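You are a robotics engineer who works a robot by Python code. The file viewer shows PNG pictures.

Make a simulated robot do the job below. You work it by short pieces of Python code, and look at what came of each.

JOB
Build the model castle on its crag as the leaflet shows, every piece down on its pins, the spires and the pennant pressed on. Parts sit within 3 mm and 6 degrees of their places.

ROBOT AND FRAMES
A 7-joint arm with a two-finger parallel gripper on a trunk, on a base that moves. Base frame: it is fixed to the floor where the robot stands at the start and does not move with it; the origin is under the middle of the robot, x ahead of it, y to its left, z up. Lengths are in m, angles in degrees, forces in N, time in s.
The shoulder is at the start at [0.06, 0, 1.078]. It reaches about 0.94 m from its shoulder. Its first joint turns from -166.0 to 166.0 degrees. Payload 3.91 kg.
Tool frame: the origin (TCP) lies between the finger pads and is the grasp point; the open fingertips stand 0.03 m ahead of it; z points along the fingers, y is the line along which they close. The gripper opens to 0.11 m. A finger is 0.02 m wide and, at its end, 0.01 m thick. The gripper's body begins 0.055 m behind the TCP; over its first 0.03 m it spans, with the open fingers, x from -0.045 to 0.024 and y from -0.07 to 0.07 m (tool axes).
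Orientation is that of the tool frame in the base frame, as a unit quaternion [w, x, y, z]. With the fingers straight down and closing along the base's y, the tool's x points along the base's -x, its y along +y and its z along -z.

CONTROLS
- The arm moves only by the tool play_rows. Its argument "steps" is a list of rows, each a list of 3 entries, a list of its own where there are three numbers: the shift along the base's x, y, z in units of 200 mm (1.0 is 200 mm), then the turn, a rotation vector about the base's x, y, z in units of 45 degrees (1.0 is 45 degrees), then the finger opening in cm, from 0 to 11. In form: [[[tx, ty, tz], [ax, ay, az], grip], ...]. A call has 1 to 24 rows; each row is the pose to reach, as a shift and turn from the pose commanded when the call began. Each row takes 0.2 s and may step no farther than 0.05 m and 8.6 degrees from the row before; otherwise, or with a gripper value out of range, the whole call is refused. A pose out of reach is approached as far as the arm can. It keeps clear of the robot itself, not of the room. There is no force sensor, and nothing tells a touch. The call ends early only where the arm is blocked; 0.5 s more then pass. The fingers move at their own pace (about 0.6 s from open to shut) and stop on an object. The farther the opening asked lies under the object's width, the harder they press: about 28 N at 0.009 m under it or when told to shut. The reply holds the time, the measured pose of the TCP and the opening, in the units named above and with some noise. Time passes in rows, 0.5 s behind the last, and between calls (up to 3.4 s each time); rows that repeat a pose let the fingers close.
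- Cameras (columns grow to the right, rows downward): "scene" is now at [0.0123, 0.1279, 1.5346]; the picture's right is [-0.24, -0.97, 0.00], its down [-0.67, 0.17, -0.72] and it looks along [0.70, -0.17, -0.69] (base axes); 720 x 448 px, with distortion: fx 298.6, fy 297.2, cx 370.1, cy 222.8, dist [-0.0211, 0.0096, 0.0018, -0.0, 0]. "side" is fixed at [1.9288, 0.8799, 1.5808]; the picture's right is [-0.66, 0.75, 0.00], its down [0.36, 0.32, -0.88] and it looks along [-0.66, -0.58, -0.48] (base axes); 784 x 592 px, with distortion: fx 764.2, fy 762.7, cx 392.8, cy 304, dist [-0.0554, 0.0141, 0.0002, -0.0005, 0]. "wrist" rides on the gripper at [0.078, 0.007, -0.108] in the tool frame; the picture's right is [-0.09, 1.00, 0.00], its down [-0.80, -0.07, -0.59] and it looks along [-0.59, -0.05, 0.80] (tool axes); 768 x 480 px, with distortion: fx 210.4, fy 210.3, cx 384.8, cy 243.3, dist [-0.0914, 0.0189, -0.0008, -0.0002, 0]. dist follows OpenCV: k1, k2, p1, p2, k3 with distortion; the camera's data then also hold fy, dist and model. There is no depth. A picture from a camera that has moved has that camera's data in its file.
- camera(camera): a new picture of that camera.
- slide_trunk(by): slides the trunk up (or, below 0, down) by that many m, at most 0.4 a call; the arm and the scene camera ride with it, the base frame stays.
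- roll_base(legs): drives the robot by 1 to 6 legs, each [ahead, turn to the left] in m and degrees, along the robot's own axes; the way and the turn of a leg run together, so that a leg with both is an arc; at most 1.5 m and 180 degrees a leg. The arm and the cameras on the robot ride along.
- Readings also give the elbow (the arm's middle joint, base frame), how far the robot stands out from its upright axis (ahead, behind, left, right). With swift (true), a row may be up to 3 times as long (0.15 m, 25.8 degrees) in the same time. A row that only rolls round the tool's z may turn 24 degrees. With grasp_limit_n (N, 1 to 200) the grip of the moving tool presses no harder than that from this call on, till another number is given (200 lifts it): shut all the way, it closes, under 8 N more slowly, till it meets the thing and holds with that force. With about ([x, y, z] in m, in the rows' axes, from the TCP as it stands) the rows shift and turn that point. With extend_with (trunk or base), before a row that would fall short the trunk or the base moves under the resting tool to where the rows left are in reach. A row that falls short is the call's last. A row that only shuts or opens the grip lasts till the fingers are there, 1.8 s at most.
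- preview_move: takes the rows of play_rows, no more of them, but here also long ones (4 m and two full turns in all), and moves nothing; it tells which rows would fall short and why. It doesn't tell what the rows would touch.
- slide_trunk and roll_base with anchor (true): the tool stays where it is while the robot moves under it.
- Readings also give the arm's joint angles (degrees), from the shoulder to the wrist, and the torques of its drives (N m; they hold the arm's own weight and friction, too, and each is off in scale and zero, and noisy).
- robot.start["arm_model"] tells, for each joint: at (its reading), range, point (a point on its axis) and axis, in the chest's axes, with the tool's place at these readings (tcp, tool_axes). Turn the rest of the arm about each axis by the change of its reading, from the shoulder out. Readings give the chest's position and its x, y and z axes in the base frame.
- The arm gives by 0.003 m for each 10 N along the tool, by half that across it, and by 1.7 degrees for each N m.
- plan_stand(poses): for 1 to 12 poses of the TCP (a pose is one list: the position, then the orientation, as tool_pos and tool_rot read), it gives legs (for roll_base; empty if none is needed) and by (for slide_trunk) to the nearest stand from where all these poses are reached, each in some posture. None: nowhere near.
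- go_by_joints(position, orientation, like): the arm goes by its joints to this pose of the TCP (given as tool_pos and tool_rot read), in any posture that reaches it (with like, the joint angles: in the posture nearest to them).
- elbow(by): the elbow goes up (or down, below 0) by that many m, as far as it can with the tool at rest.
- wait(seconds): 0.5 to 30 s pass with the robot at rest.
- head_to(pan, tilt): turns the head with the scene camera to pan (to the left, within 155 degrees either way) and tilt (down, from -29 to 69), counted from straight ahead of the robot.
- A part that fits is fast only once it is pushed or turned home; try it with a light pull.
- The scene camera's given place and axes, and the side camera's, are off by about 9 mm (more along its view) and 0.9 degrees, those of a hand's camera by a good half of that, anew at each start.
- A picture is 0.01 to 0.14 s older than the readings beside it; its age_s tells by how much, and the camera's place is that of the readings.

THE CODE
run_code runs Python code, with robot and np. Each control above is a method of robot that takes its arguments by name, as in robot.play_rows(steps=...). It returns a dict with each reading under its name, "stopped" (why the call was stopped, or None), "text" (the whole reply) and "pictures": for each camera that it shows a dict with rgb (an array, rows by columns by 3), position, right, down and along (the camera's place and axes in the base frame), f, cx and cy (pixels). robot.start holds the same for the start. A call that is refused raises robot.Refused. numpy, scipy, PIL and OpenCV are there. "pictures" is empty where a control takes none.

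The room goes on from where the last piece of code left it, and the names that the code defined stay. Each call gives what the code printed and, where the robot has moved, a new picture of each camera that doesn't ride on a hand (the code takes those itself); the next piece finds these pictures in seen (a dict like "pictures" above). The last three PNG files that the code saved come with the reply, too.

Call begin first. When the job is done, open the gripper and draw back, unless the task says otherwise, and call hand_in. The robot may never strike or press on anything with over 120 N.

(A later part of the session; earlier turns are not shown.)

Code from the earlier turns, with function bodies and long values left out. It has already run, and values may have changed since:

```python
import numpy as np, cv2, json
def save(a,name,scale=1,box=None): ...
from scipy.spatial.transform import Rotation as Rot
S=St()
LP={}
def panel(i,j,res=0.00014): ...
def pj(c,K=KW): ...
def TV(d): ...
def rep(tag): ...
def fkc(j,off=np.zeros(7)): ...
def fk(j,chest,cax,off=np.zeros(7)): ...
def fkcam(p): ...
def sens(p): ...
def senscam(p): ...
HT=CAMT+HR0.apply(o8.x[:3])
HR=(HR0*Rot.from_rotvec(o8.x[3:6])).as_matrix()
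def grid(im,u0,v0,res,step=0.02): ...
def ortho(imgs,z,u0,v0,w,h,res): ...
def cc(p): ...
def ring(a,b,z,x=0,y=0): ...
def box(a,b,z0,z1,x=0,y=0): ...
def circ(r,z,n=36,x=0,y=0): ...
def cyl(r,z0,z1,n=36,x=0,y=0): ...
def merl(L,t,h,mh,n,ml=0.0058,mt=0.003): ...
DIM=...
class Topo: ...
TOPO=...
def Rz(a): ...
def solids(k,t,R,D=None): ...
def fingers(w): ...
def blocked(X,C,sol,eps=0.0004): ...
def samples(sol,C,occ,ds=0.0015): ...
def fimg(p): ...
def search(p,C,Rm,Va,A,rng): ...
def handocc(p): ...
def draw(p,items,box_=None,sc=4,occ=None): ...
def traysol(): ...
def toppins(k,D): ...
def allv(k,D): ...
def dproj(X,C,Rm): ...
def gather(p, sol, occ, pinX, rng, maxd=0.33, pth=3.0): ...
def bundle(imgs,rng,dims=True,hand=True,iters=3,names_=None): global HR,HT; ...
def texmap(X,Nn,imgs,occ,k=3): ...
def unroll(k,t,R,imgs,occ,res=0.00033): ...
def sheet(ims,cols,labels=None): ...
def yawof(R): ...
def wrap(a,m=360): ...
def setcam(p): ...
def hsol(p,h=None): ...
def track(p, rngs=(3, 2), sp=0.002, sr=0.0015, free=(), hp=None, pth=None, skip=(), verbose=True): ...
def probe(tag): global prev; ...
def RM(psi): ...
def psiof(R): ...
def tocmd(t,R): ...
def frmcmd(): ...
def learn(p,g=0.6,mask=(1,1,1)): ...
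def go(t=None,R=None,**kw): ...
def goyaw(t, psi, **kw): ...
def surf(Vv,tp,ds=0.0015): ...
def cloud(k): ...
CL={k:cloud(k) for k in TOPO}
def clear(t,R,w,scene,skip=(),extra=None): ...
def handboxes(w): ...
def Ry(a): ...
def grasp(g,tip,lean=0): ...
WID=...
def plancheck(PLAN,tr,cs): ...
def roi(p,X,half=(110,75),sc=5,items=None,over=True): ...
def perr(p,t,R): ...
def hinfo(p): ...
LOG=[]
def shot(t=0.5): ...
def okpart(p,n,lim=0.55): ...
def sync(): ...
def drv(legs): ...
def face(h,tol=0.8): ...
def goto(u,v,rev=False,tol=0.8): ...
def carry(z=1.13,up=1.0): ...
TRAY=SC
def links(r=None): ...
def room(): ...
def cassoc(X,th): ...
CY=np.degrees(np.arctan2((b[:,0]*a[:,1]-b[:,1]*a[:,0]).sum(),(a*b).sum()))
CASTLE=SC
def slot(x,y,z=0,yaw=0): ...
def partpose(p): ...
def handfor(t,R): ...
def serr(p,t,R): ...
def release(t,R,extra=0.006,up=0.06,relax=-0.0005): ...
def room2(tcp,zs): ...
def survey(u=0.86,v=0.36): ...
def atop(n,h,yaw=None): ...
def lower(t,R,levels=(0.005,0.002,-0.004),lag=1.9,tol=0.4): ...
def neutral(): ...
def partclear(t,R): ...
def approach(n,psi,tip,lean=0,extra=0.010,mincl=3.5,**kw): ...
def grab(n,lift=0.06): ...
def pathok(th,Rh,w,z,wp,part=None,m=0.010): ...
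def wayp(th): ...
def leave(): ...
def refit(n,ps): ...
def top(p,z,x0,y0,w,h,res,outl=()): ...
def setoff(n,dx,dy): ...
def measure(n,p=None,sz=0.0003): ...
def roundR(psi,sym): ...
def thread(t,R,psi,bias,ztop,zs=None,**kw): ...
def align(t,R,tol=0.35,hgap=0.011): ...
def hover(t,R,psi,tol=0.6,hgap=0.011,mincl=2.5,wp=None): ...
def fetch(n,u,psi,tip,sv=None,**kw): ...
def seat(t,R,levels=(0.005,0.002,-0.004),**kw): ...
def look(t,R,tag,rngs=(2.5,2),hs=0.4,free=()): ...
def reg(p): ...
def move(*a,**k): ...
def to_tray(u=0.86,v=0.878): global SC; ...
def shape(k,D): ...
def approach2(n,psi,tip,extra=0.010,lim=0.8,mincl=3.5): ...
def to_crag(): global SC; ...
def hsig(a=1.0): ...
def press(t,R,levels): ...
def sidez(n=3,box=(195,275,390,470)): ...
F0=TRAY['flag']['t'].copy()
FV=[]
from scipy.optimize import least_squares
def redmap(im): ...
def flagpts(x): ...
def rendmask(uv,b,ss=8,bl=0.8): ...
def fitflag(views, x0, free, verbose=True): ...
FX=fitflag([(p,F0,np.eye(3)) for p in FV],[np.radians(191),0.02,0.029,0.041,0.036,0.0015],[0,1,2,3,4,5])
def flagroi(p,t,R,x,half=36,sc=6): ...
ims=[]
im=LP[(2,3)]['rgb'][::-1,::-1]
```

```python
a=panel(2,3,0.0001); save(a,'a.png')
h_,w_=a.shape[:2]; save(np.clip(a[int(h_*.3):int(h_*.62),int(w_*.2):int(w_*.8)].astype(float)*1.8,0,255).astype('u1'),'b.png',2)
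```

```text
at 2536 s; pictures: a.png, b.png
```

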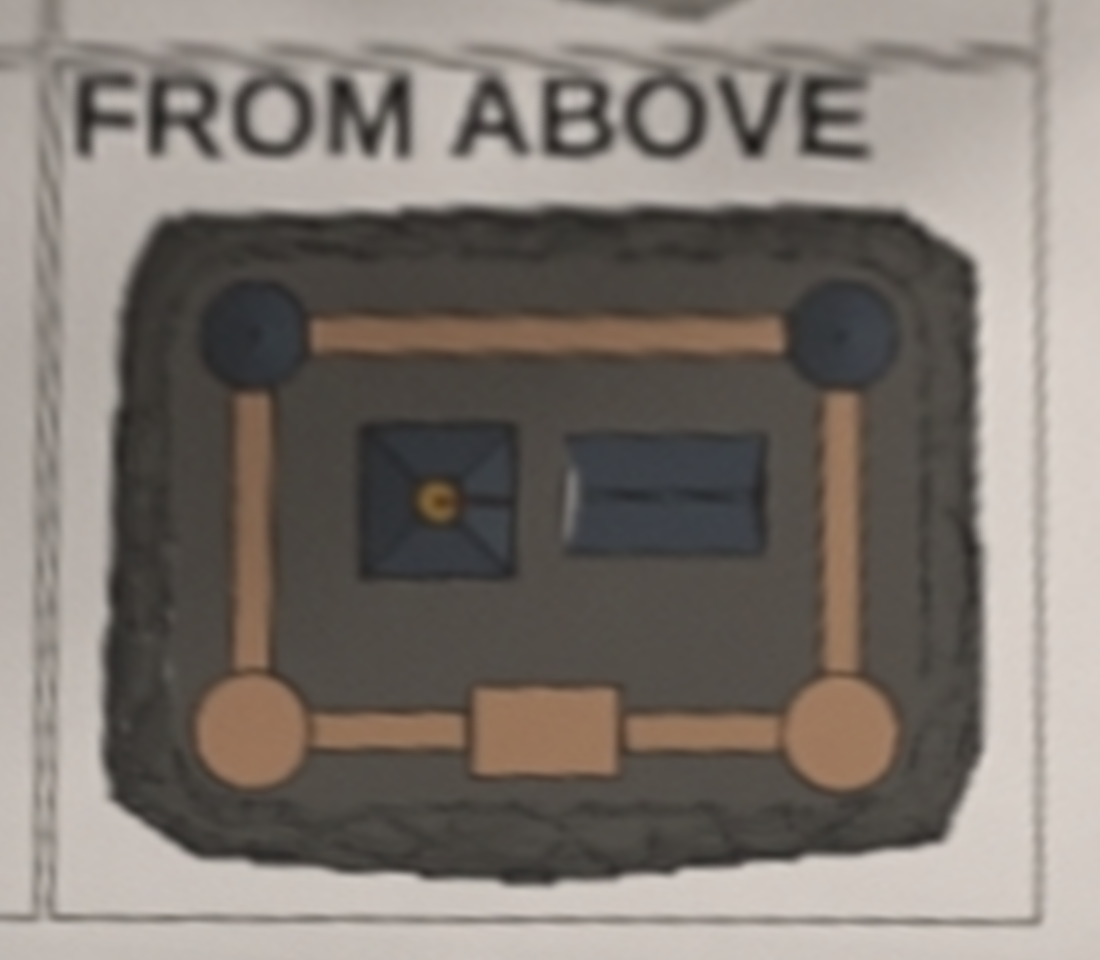

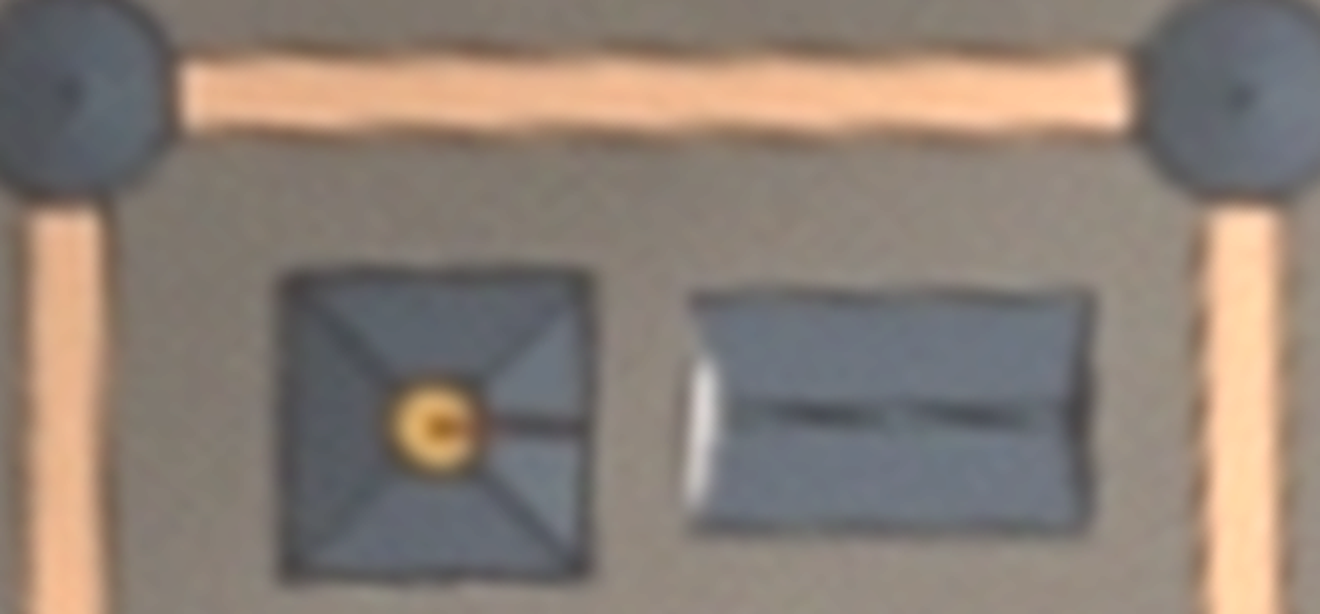

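```python
print(WID['flag'],CL['flag'][:,2].max(),CL['flag'][:,0].max())
p=approach2('flag',13.3,(0,0,.002),extra=0.012)
save(roi(p,TRAY['flag']['t']+[0,0,0.02],(80,60),6),'a.png')
fitflag([(p,TRAY['flag']['t'],np.eye(3))],FX,[0])
```

```text
0.013 0.042 0.024
clear ('rim', 'body', np.float64(96.1)) part [0.953  0.4273 0.8256] (38, 0.12) [ 0.  -0.1 -0. ]
above [ 0.9 -0.3 44.9] (37, 0.3) [0.5 0.2 0.2]
at [-0.06 -1.11 -0.37] [0.01 0.21 0.  ] (41, 0.18) [ 0.4 -0.2  0.2]
at [-0.   -0.26 -1.04] [0.05 0.11 0.02] (41, 0.21) [ 0.2 -0.1  0.1]
at [ 0.26 -0.19  0.32] [ 0.01 -0.29  0.02] (40, 0.15) [ 0.2 -0.4  0.1]
yaw 192.79 [21.25 27.38 37.4  32.71  1.94] rms 0.0345
at 2547 s; pictures: scene, side, a.png
```

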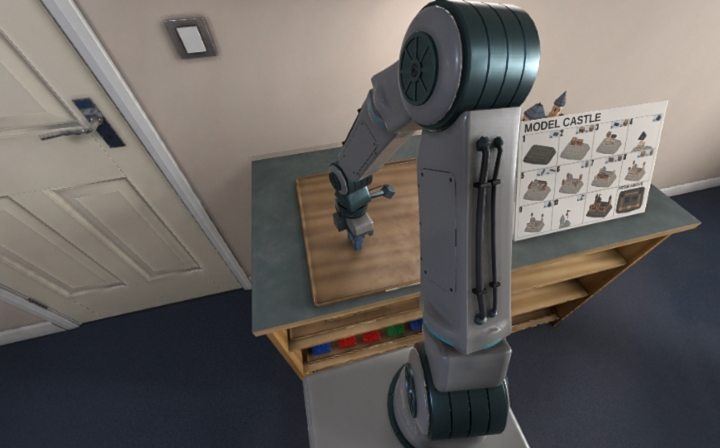

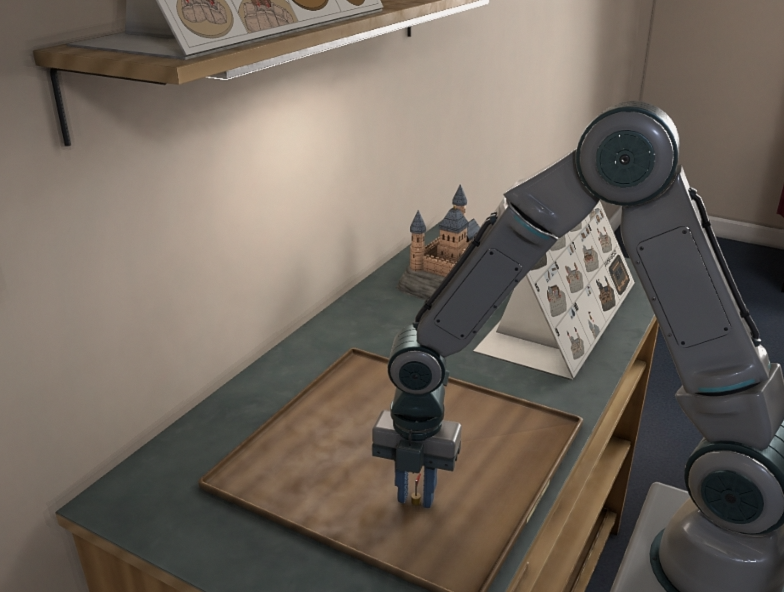

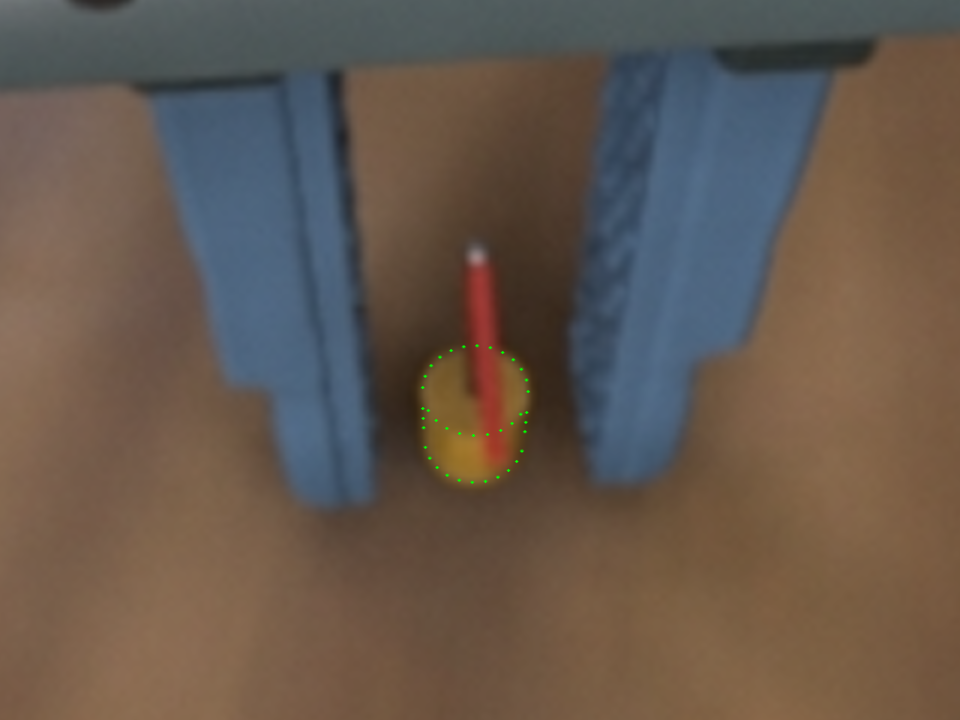

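```python
p=grab('flag',0.06)
def heldpose(p): 
    h=S.held; return p['tcp']+p['Rt']@h['t'], p['Rt']@h['R']
t_,R_=heldpose(p); x0_=FX.copy(); x0_[0]=0
xf=fitflag([(p,t_,R_)],x0_,[0])
save(np.hstack([roi(p,t_+[0,0,0.02],(60,60),6),flagroi(p,t_,R_,xf,60,6)[::-1,::-1]]),'a.png')
```

```text
width 0.0121 held prior [ 0.3669  0.6757 32.3217]
held flag [ 0.26  0.4  32.31] ypr [179.97  -0.33  -0.06] (12, 0.31) w 0.0121
yaw 4.66 [21.25 27.38 37.4  32.71  1.94] rms 0.0962
at 2552 s; pictures: scene, side, a.png
```

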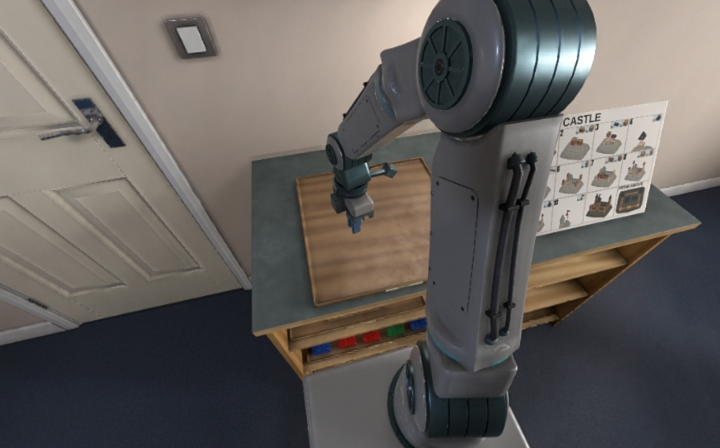

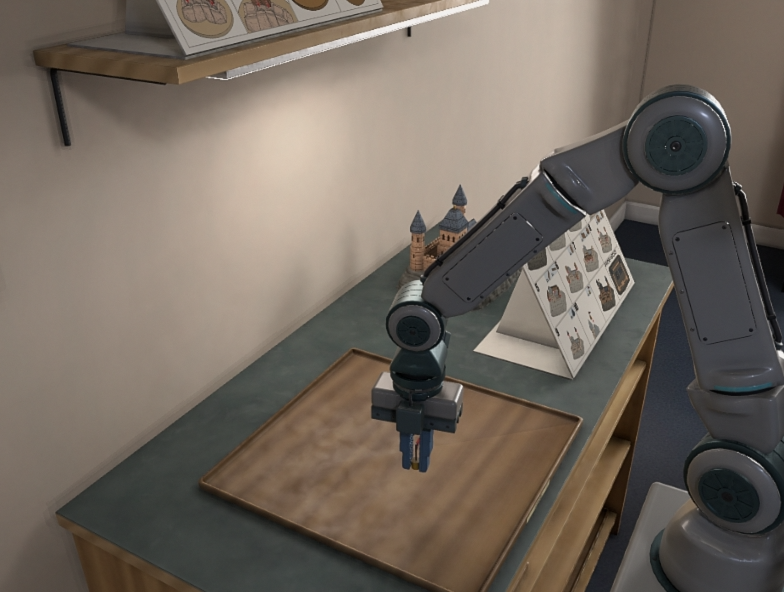

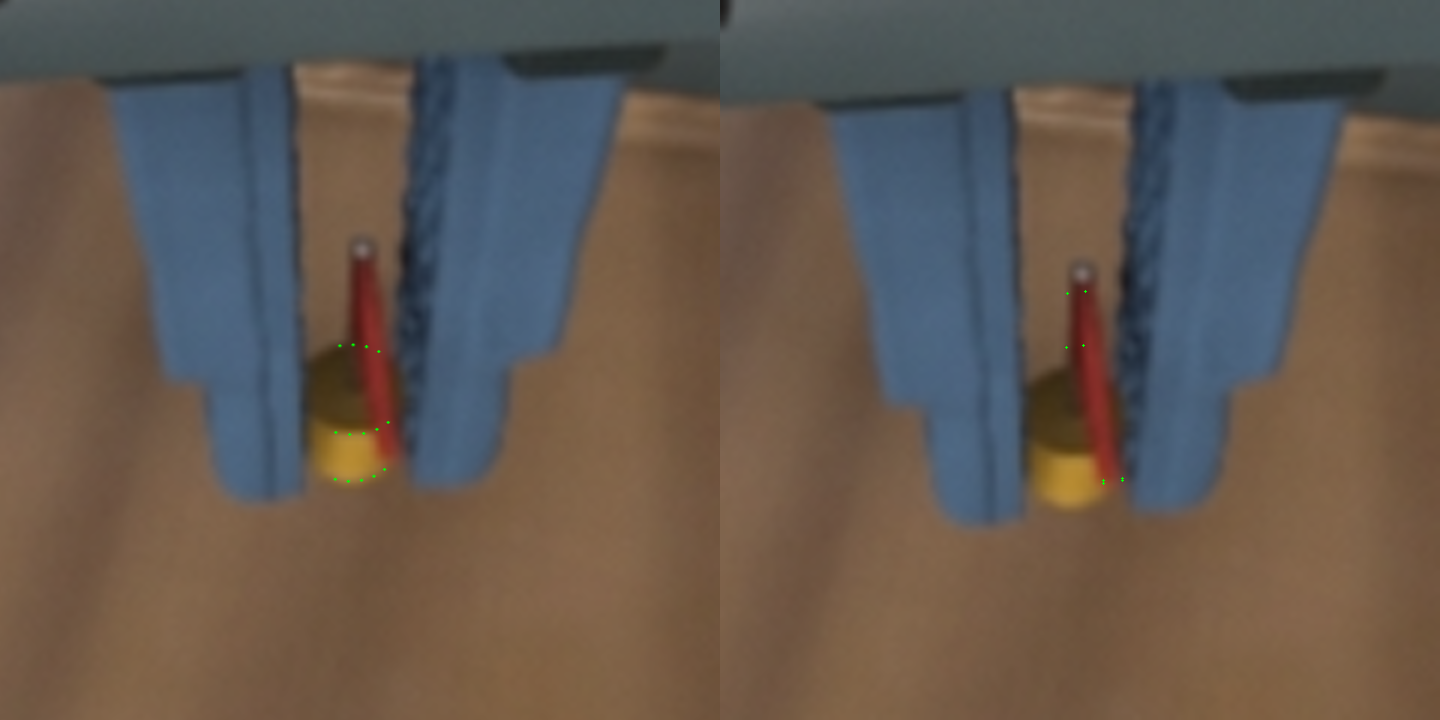

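```python
pb_=LOG[-2]; pa_=LOG[-1]
def rowcent(im,rows,cols,thr=0.2):
    rm=np.clip(redmap(im)-thr,0,None); out=[]
    for r in rows:
        v=rm[r,cols[0]:cols[1]]
        if v.sum()>0.1: out.append((r,(v*np.arange(*cols)).sum()/v.sum(),v.sum()))
    return np.array(out)
h=S.held
def toolpj(X): return pj((np.array(X,float)-HT)@HR)
print('base',toolpj(h['t']),'top',toolpj(h['t']+h['R']@[0,0,0.012]),'pole top',toolpj(h['t']+h['R']@[0,0,0.040]),'tip',toolpj(h['t']+h['R']@[0.02125,0,0.0327]))
c0=toolpj(h['t']+h['R']@[0,0,0.025]).astype(int)
for q in (pb_,pa_):
    print(rowcent(q['rgb'],range(c0[1]-22,c0[1]+25,2),(c0[0]-14,c0[0]+10)).round(2).tolist())
def crop(q,hw=(22,30),sc=14): return cv2.resize(q['rgb'][c0[1]-hw[1]:c0[1]+hw[1],c0[0]-hw[0]:c0[0]+hw[0]],None,fx=sc,fy=sc,interpolation=cv2.INTER_CUBIC)
save(np.hstack([crop(pb_),crop(pa_)]),'a.png'); print(c0)
```

```text
base [380.1564 216.6758] top [379.9143 224.8287] pole top [379.2187 248.5151] tip [375.8822 213.012 ]
[[212.0, 376.48, 0.3], [214.0, 376.64, 0.85], [216.0, 376.95, 0.86], [218.0, 377.29, 0.88], [220.0, 377.54, 0.87], [222.0, 377.73, 0.89], [224.0, 378.24, 1.06], [226.0, 378.48, 1.1], [228.0, 378.65, 1.07], [230.0, 378.86, 1.15], [232.0, 378.7, 1.4], [234.0, 378.92, 1.46], [236.0, 379.03, 1.49], [238.0, 379.16, 1.42], [240.0, 379.27, 1.35], [242.0, 379.44, 1.28], [244.0, 379.45, 1.06]]
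[[214.0, 373.83, 0.6], [216.0, 373.95, 0.87], [218.0, 374.44, 1.05], [220.0, 374.84, 1.16], [222.0, 375.14, 1.2], [224.0, 375.48, 1.22], [226.0, 375.86, 1.42], [228.0, 376.03, 1.49], [230.0, 376.53, 1.4], [232.0, 376.88, 1.38], [234.0, 377.2, 1.35], [236.0, 377.37, 1.37], [238.0, 377.45, 1.29], [240.0, 377.54, 1.12], [242.0, 377.79, 0.92], [244.0, 377.83, 0.78], [246.0, 377.79, 0.22]]
[379 234]
at 2552 s; pictures: a.png
```

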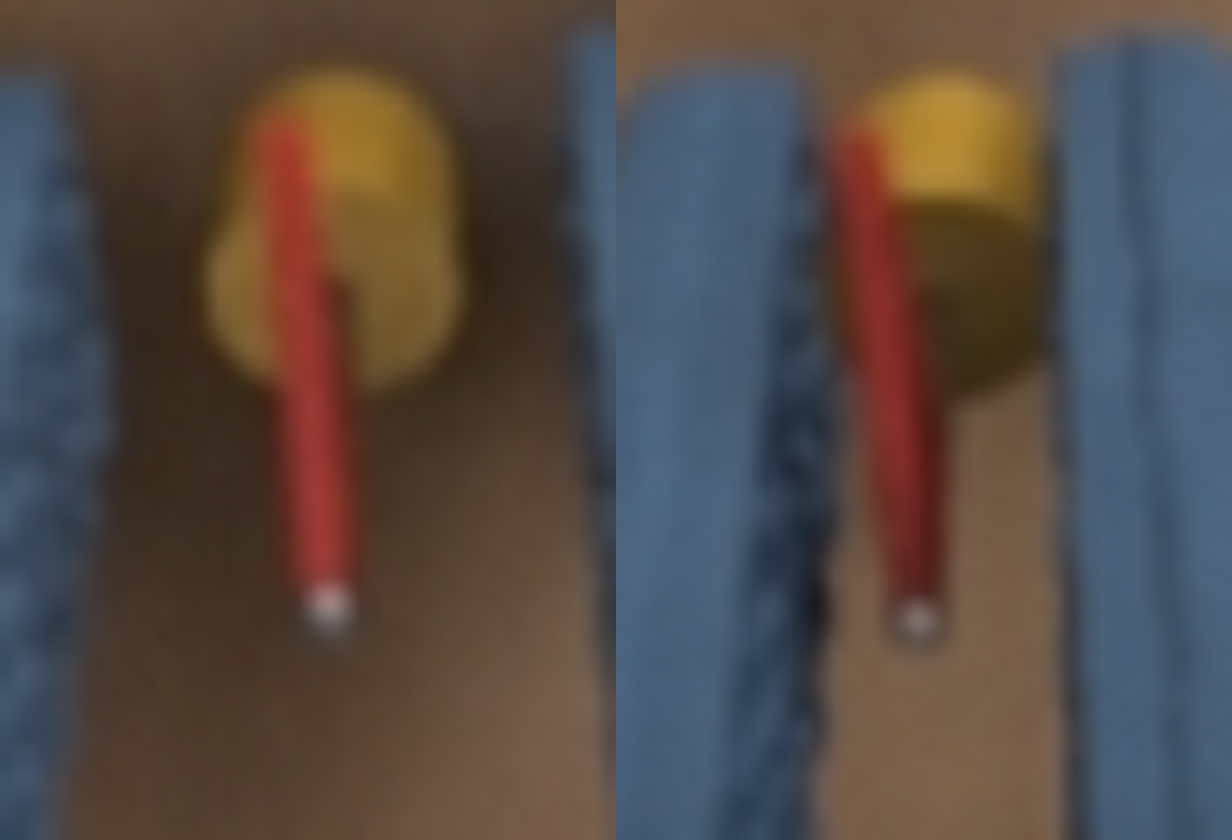

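```python
h=S.held
tb=pb_['Rt'].T@(F0*0+[0.9530,0.4273,0.8256]-pb_['tcp']); tb=h['t0'].copy(); Rb=h['R0']@Rz(-0.5)
feats=[([0.0065,0,0.0],(None,0.3)),([0.0065,0,0.012],(None,0.6)),([-0.0065,0,0.012],(None,0.6)),([0,0,0.012],(-0.8,0.7)),([0,0,0.003],(-0.5,None)),([0,0,0.040],(-1.9,0.9)),([0.021,0,0.0327],(-2.7,1.2)),([0.011,0,0.034],(-2.3,None))]
def rs(y):
    t=tb+y[:3]/1000; R=Rot.from_rotvec(np.radians(y[3:])).as_matrix()@Rb; o=[]
    for X,m in feats:
        d=toolpj(t+R@X)-toolpj(tb+Rb@X)
        o+=[(d[i]-m[i])/0.2 for i in(0,1) if m[i] is not None]
    return np.r_[o,y[2]/0.3,y[3]/2,y[4]/2]
r=least_squares(rs,np.zeros(6)); print(r.x.round(2),r.fun.round(1))
h['t']=tb+r.x[:3]/1000; h['R']=Rot.from_rotvec(np.radians(r.x[3:])).as_matrix()@Rb; hinfo(pa_)
_hsig3=hsig
def hsig(a=1.0):
    if S.held['k']=='flag': return np.array([0.0001,0.00005,0.00005,0.001,0.001,1e-5])*a
    return _hsig3(a)
t_,R_=heldpose(pa_)
save(np.hstack([roi(pa_,t_+[0,0,0.02],(40,40),8),flagroi(pa_,t_,R_,x0_,40,8)[::-1,::-1]]),'a.png')
to_crag()
tS=CASTLE['pyr']['t']+[0,0,0.042]; RS=Rz(CY); print(tS,CASTLE['pyr'],toppins('pyr',DIM) if 'pyr' in TOPO else CASTLE['pyr']['k'])
```

```text
[-0.31 -0.36 -0.05 -1.32  0.4  -1.59] [ 0.9  0.2 -0.6 -0.  -0.7 -0.1 -0.1  0.2 -0.2 -0.   0.4 -0.2 -0.7  0.2]
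held flag [ 0.05  0.32 32.27] ypr [-178.94   -0.68   -1.39] (12, 0.31) w 0.0121
posture [29.5, -21.1, 21.0, 122.8, 7.7, 77.1, -11.3] -> [0.6, -19.3, 0.3, 122.7, 0.1, 76.6, -0.2]
[-0.473, 0.391, 64.498] [-0.2932  0.3825 -3.054 ]
[0.3107 0.1707 0.9916] {'k': 'pyr', 't': array([0.3107, 0.1707, 0.9496]), 'R': array([[-0.9993, -0.0387,  0.    ],
       [ 0.0387, -0.9993,  0.    ],
       [ 0.    ,  0.    ,  1.    ]]), 'slot': (array([0.3106, 0.1707, 0.9496]), array([[-0.9992, -0.0402,  0.    ],
       [ 0.0402, -0.9992,  0.    ],
       [ 0.    ,  0.    ,  1.    ]]))} [[0.     0.     0.0475]]
at 2584 s; pictures: scene, side, a.png
```

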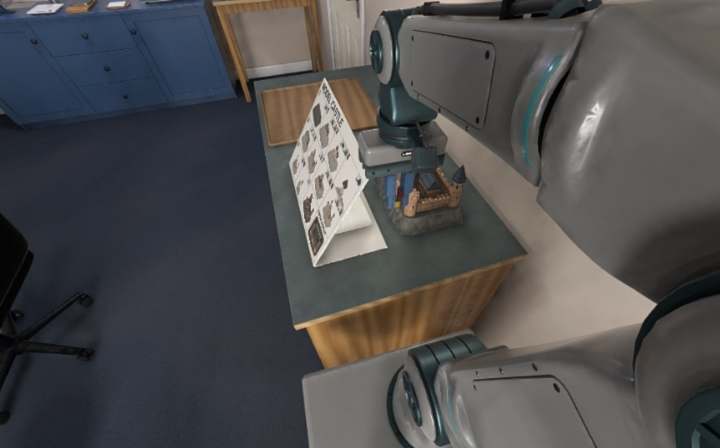

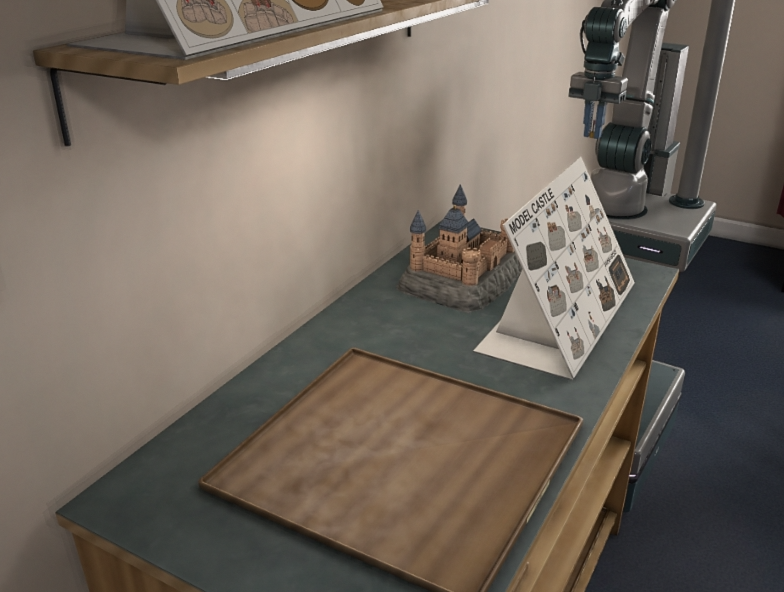

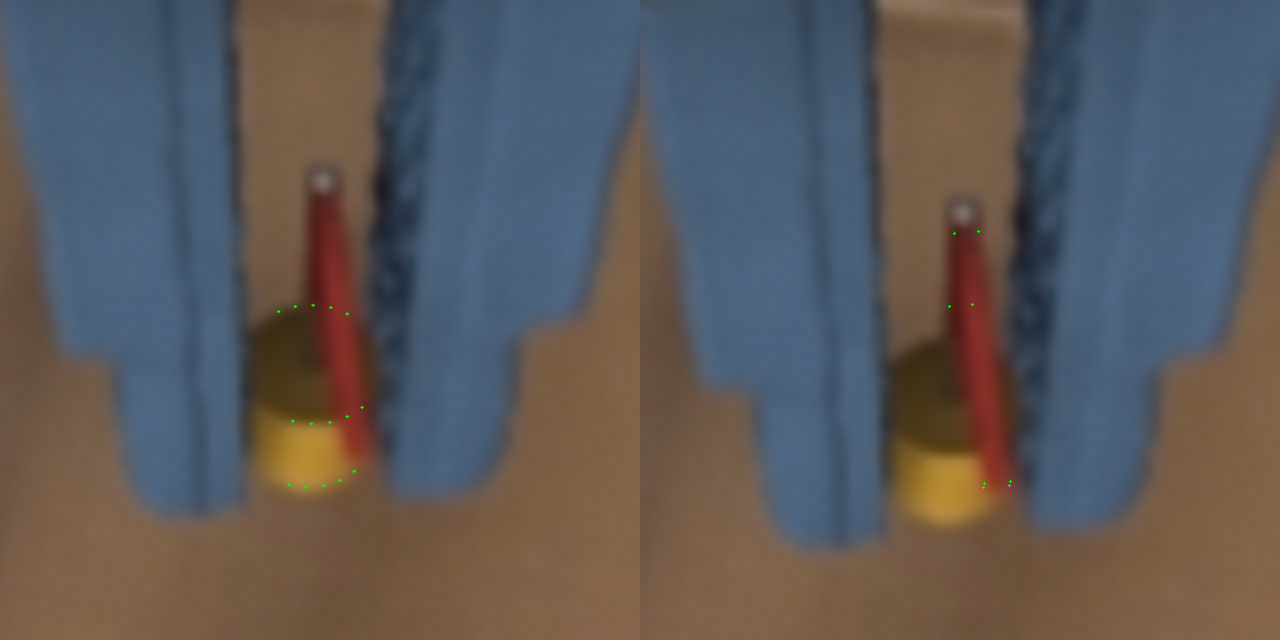

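```python
print(S.r['joint angles'],links().round(3))
```

```text
[0.6, -19.3, 0.5, 122.9, 0.2, 76.5, -0.1] [[-0.233  0.379  0.849]
 [-0.233  0.379  1.009]
 [-0.271  0.382  1.117]
 [-0.323  0.385  1.38 ]
 [-0.205  0.379  1.39 ]
 [ 0.026  0.366  1.334]
 [ 0.026  0.366  1.264]
 [ 0.025  0.366  1.129]]
at 2584 s; pictures: none, as the robot has not moved
```

```python
for v in (0.17,0.20,0.23):
    for z in (1.05,1.064,1.075):
        print(v,z,[room2([u,v,z],1.009) for u in (0.07,0.12,0.18,0.24,0.31)])
print('ref sB',room2([0.184,0.124,1.034],1.009),'ref sA',room2([0.367,0.1156,1.033],1.009))
```

```text
0.17 1.05 [np.float64(0.134), np.float64(0.114), np.float64(0.098), np.float64(0.094), np.float64(0.105)]
0.17 1.064 [np.float64(0.122), np.float64(0.104), np.float64(0.089), np.float64(0.086), np.float64(0.099)]
0.17 1.075 [np.float64(0.112), np.float64(0.095), np.float64(0.082), np.float64(0.08), np.float64(0.093)]
0.2 1.05 [np.float64(0.135), np.float64(0.117), np.float64(0.104), np.float64(0.101), np.float64(0.111)]
0.2 1.064 [np.float64(0.122), np.float64(0.106), np.float64(0.094), np.float64(0.093), np.float64(0.104)]
0.2 1.075 [np.float64(0.112), np.float64(0.097), np.float64(0.087), np.float64(0.087), np.float64(0.097)]
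0.23 1.05 [np.float64(0.138), np.float64(0.124), np.float64(0.113), np.float64(0.111), np.float64(0.12)]
0.23 1.064 [np.float64(0.125), np.float64(0.113), np.float64(0.105), np.float64(0.105), np.float64(0.113)]
0.23 1.075 [np.float64(0.115), np.float64(0.104), np.float64(0.098), np.float64(0.099), np.float64(0.106)]
ref sB 0.106 ref sA 0.146
at 2584 s; pictures: none, as the robot has not moved
```

```python
th,Rh=handfor(tS,RS); print(th,psiof(Rh))
p=hover(tS,RS,-2,tol=0.45,hgap=0.012,wp=[0.305,0.235])
print(room())
t_,R_=heldpose(p)
save(np.hstack([roi(p,tS+[0,0,0.01],(70,70),5),flagroi(p,t_,R_,x0_,70,5)[::-1,::-1]]),'a.png')
save(sidez(box=(165,245,415,495)),'b.png',8)
```

```text
[0.3103 0.1712 1.0239] -3.437251668306368
zs 1.064 hand clear ('pyr', 'tip', np.float64(2.9)) part clear [(2.2, 'pyr'), (44.1, 'keepU')]
axis-dist shelf 0.093 leaflet 0.225 wall 0.183 [10.4, 31.6, -11.6, 72.4, 5.3, 75.1, -21.1]
high [-1.6  1.6 40.3] rot [0.  0.3 0.1] held [ 0.1  0.3 32.3] (14, 0.24) d [ 0.9 -0.9  0.7]
+17 [ 0.5 -0.6 17.2] rot [-0.1 -0.2  0.1] held [ 0.1  0.3 32.3] (13, 0.27) d [-0.2 -1.1 -0.3]
align [ 0.8  0.6 11.8] rot [-0.2 -0.2  0.1] held [ 0.1  0.3 32.3] (14, 0.33) d [ 0.3 -0.4 -0.1]
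align [ 0.6 -0.5 13.8] rot [0.  0.3 0.1] held [ 0.1  0.3 32.3] (14, 0.3) d [-0.3  0.2  0.2]
align [-0.2 -0.3 12.1] rot [-0.   0.2  0.1] held [ 0.1  0.3 32.3] (15, 0.29) d [ 0.2  0.2 -0.3]
axis-dist shelf 0.108 leaflet 0.210 wall 0.186
at 2596 s; pictures: scene, side, a.png, b.png
```

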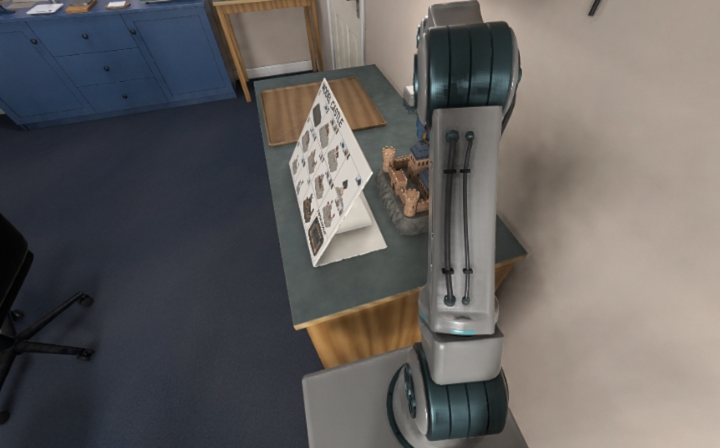

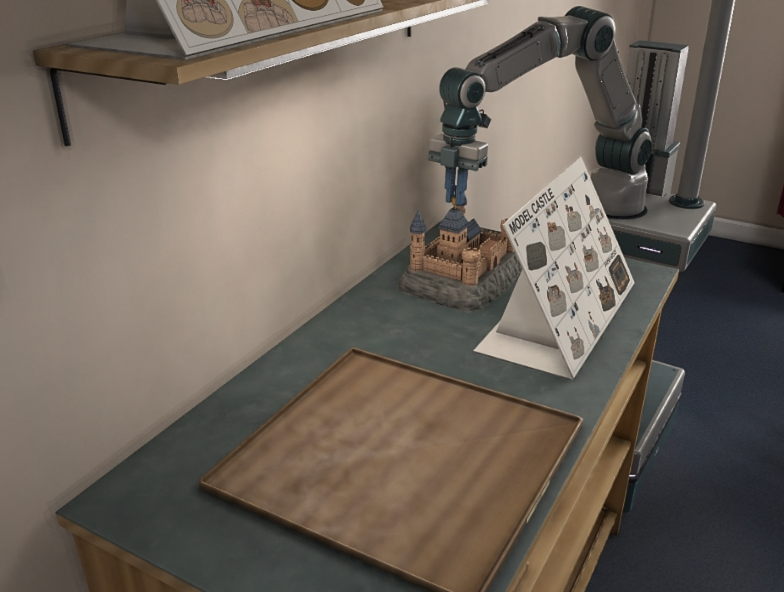

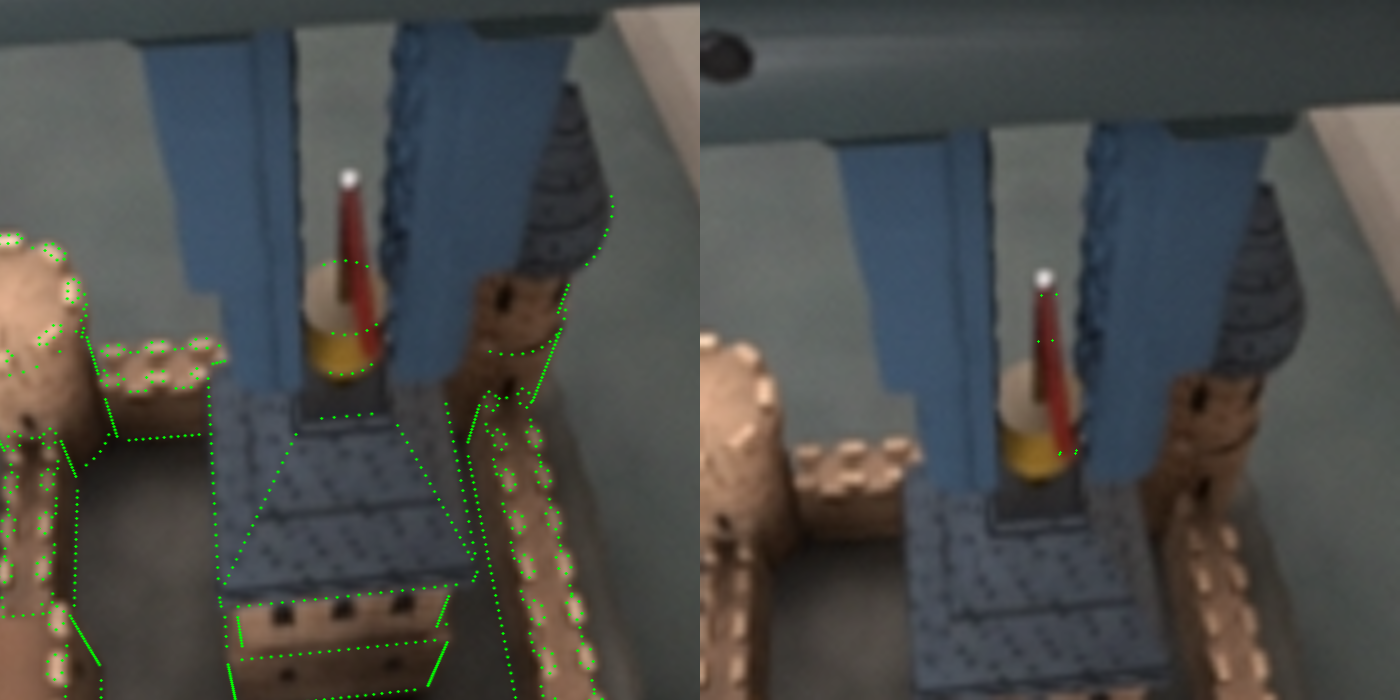

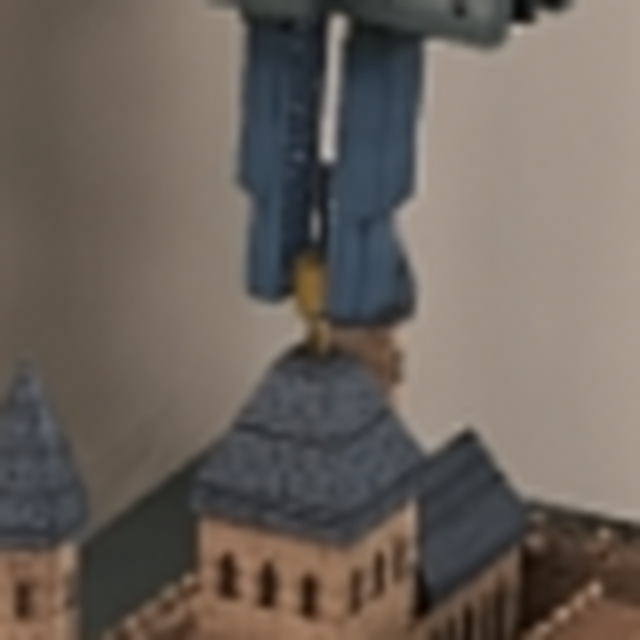

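```python
p=press(tS,RS,[9,7,5])
t_,R_=heldpose(p)
save(np.hstack([roi(p,tS+[0,0,0.01],(70,70),5),flagroi(p,t_,R_,x0_,70,5)[::-1,::-1]]),'a.png')
```

```text
z9.0 [0.7 0.4 9.1] rot [-0.2 -0.2  0.1] held [ 0.1  0.3 32.3] (15, 0.35) d [ 0.1 -0.6 -0.5]
      tq -19.07 -8.44 0.0 hand z 9.1 w 0.0121
z7.0 [0.7 0.3 7.9] rot [-0.1 -0.2  0.1] held [ 0.1  0.3 32.3] (14, 0.29) d [-0.4  0.3 -0.1]
      tq -19.32 -8.32 0.0 hand z 7.9 w 0.0121
z5.0 [0.3 0.2 4.6] rot [-0.1 -0.2  0.1] held [ 0.1  0.3 32.3] (14, 0.39) d [ 0.4 -0.1 -0.1]
      tq -18.85 -8.32 0.16 hand z 4.6 w 0.0121
at 2600 s; pictures: scene, side, a.png
```

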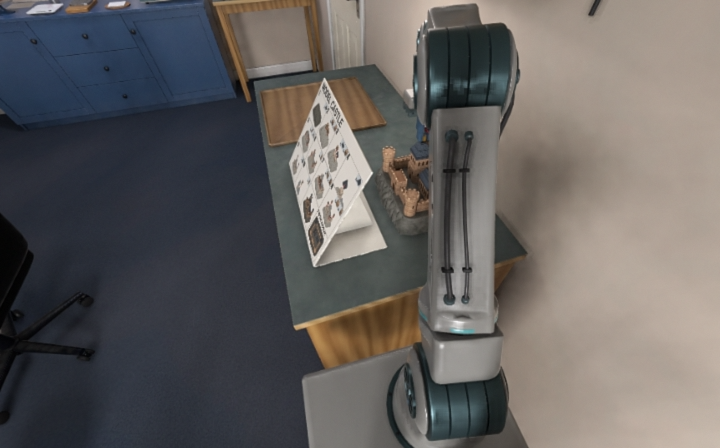

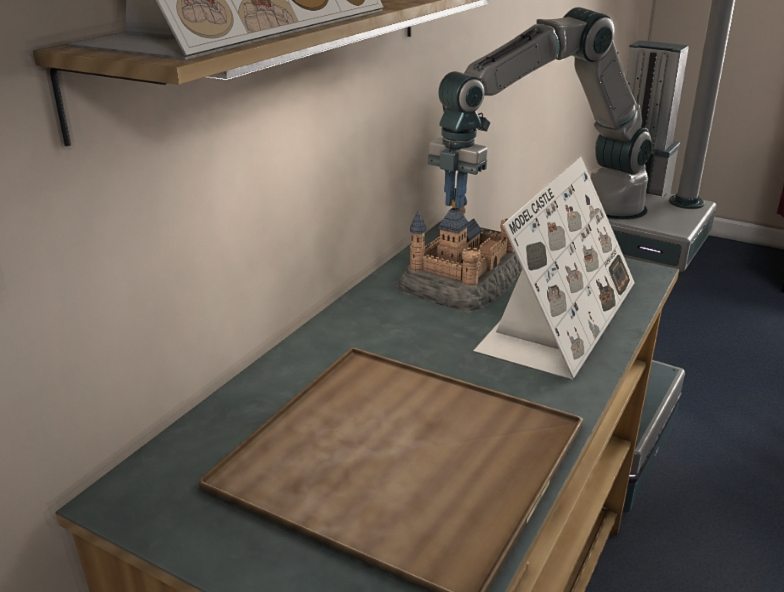

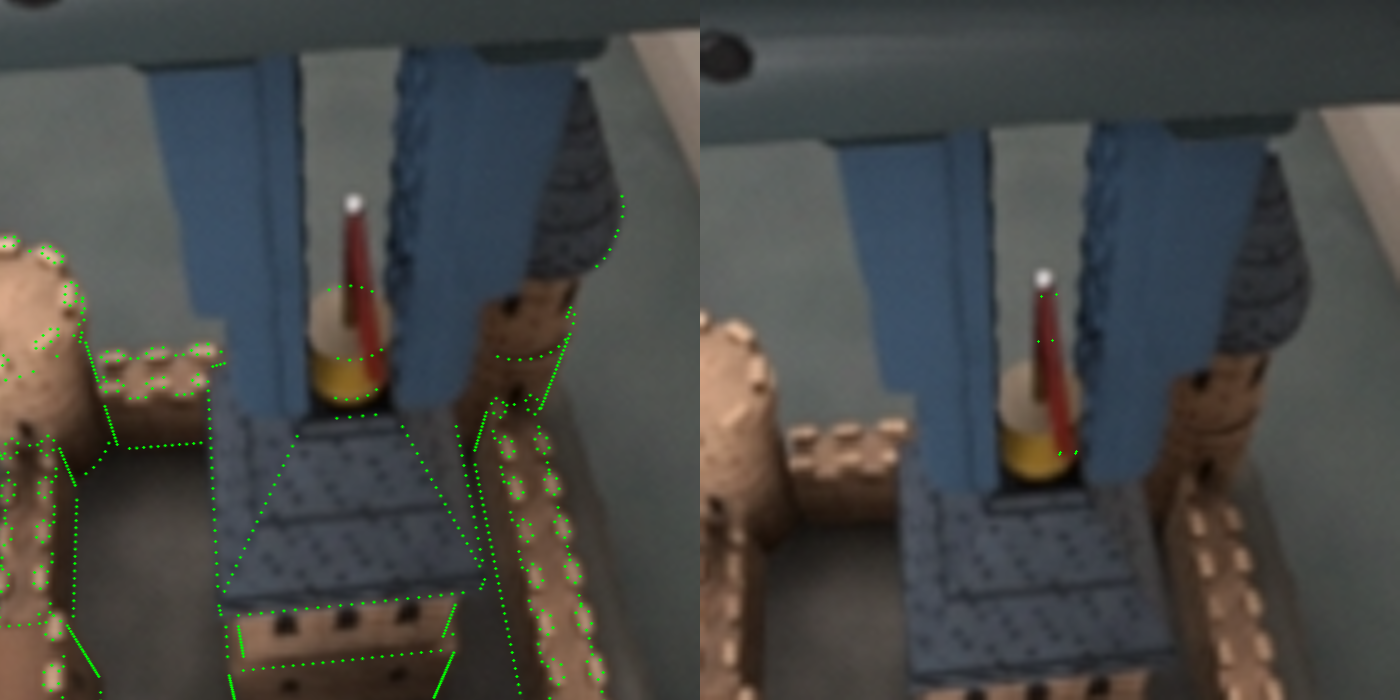

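```python
p=press(tS,RS,[2.5,0.5,-1,-3,-5])
t_,R_=heldpose(p)
save(np.hstack([roi(p,tS+[0,0,0.01],(70,70),5),flagroi(p,t_,R_,x0_,70,5)[::-1,::-1]]),'a.png')
```

```text
z2.5 [0.3 0.2 2.6] rot [-0.1 -0.2  0.1] held [ 0.1  0.3 32.3] (14, 0.33) d [ 0.4 -0.   0.1]
      tq -19.36 -8.16 0.06 hand z 2.6 w 0.0121
z0.5 [0.1 0.4 1. ] rot [-0.1 -0.2  0.1] held [ 0.1  0.3 32.3] (14, 0.3) d [-0.7  0.2 -0.2]
      tq -19.26 -8.36 0.01 hand z 1.0 w 0.0121
z-1.0 [ 0.6 -0.1 -0.3] rot [-0.2 -0.1  0.1] held [ 0.1  0.3 32.3] (14, 0.18) d [-0.2  0.3  0.4]
      tq -18.9 -7.77 0.24 hand z -0.3 w 0.0121
z-3.0 [ 0.4  0.  -0.6] rot [-0.2 -0.   0.1] held [ 0.1  0.3 32.3] (14, 0.18) d [-0.3  0.1  0.3]
      tq -16.74 -6.42 0.3 hand z -0.6 w 0.0121
z-5.0 [ 0.1  0.1 -0.7] rot [-0.2 -0.   0.1] held [ 0.1  0.3 32.3] (14, 0.18) d [0.2 0.2 0.7]
      tq -14.53 -5.23 0.22 hand z -0.7 w 0.0121
at 2606 s; pictures: scene, side, a.png
```

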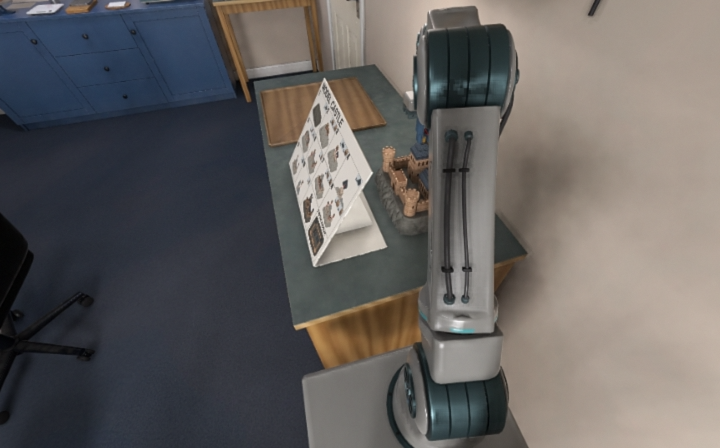

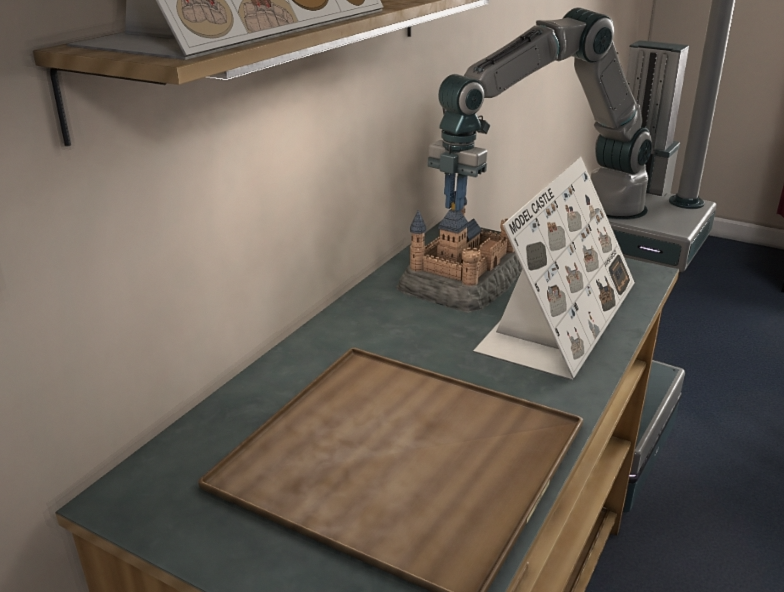

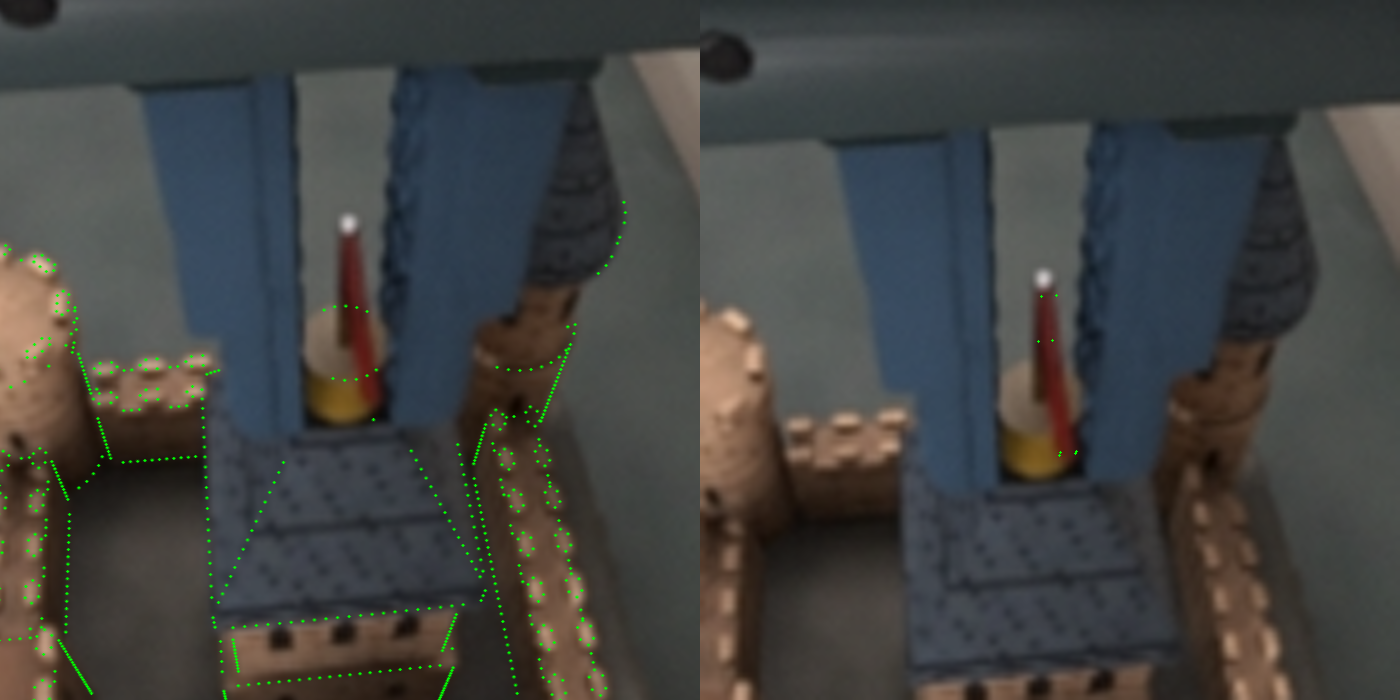

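```python
p=press(tS,RS,[-7,-9.5,-5,-1.5])
bx=(175,255,415,495)
s0=sidez(box=bx); w0=roi(p,tS+[0,0,-0.02],(60,70),5,over=False)
p=press(tS,RS,[0.5,2.8])
s1=sidez(box=bx); w1=roi(p,tS+[0,0,-0.02],(60,70),5,over=False)
save(np.hstack([s0,s1]),'a.png',8)
save(np.hstack([w0,w1]),'b.png')
```

```text
z-7.0 [-0.2  0.1 -0.7] rot [-0.1  0.   0.1] held [ 0.1  0.3 32.3] (13, 0.18) d [0.5 0.5 0.3]
      tq -12.89 -3.61 0.25 hand z -0.7 w 0.0121
z-9.5 [-0.2  0.2 -0.7] rot [-0.1  0.1  0.1] held [ 0.1  0.3 32.3] (14, 0.17) d [0.3 0.3 0.2]
      tq -11.08 -2.47 0.25 hand z -0.7 w 0.0121
z-5.0 [-0.3  0.2 -0.6] rot [-0.1 -0.   0.1] held [ 0.1  0.3 32.3] (14, 0.2) d [0.2 0.3 0. ]
      tq -14.99 -5.12 0.19 hand z -0.6 w 0.0121
z-1.5 [-0.3  0.1 -0.5] rot [-0.1 -0.2  0.1] held [ 0.1  0.3 32.3] (14, 0.14) d [-0. -0.  0.]
      tq -19.14 -8.1 0.08 hand z -0.5 w 0.0121
z0.5 [ 0.4 -0.1 -0.4] rot [-0.1  0.   0.1] held [ 0.1  0.3 32.3] (14, 0.14) d [-0.7 -0.  -0.1]
      tq -18.78 -7.87 0.36 hand z -0.4 w 0.0121
z2.8 [ 0.3 -0.7  2.1] rot [-0.1 -0.1  0.1] held [ 0.1  0.3 32.3] (14, 0.14) d [-0.1 -0.5 -0.6]
      tq -19.43 -8.56 0.12 hand z 2.1 w 0.0121
at 2614 s; pictures: scene, side, a.png, b.png
```

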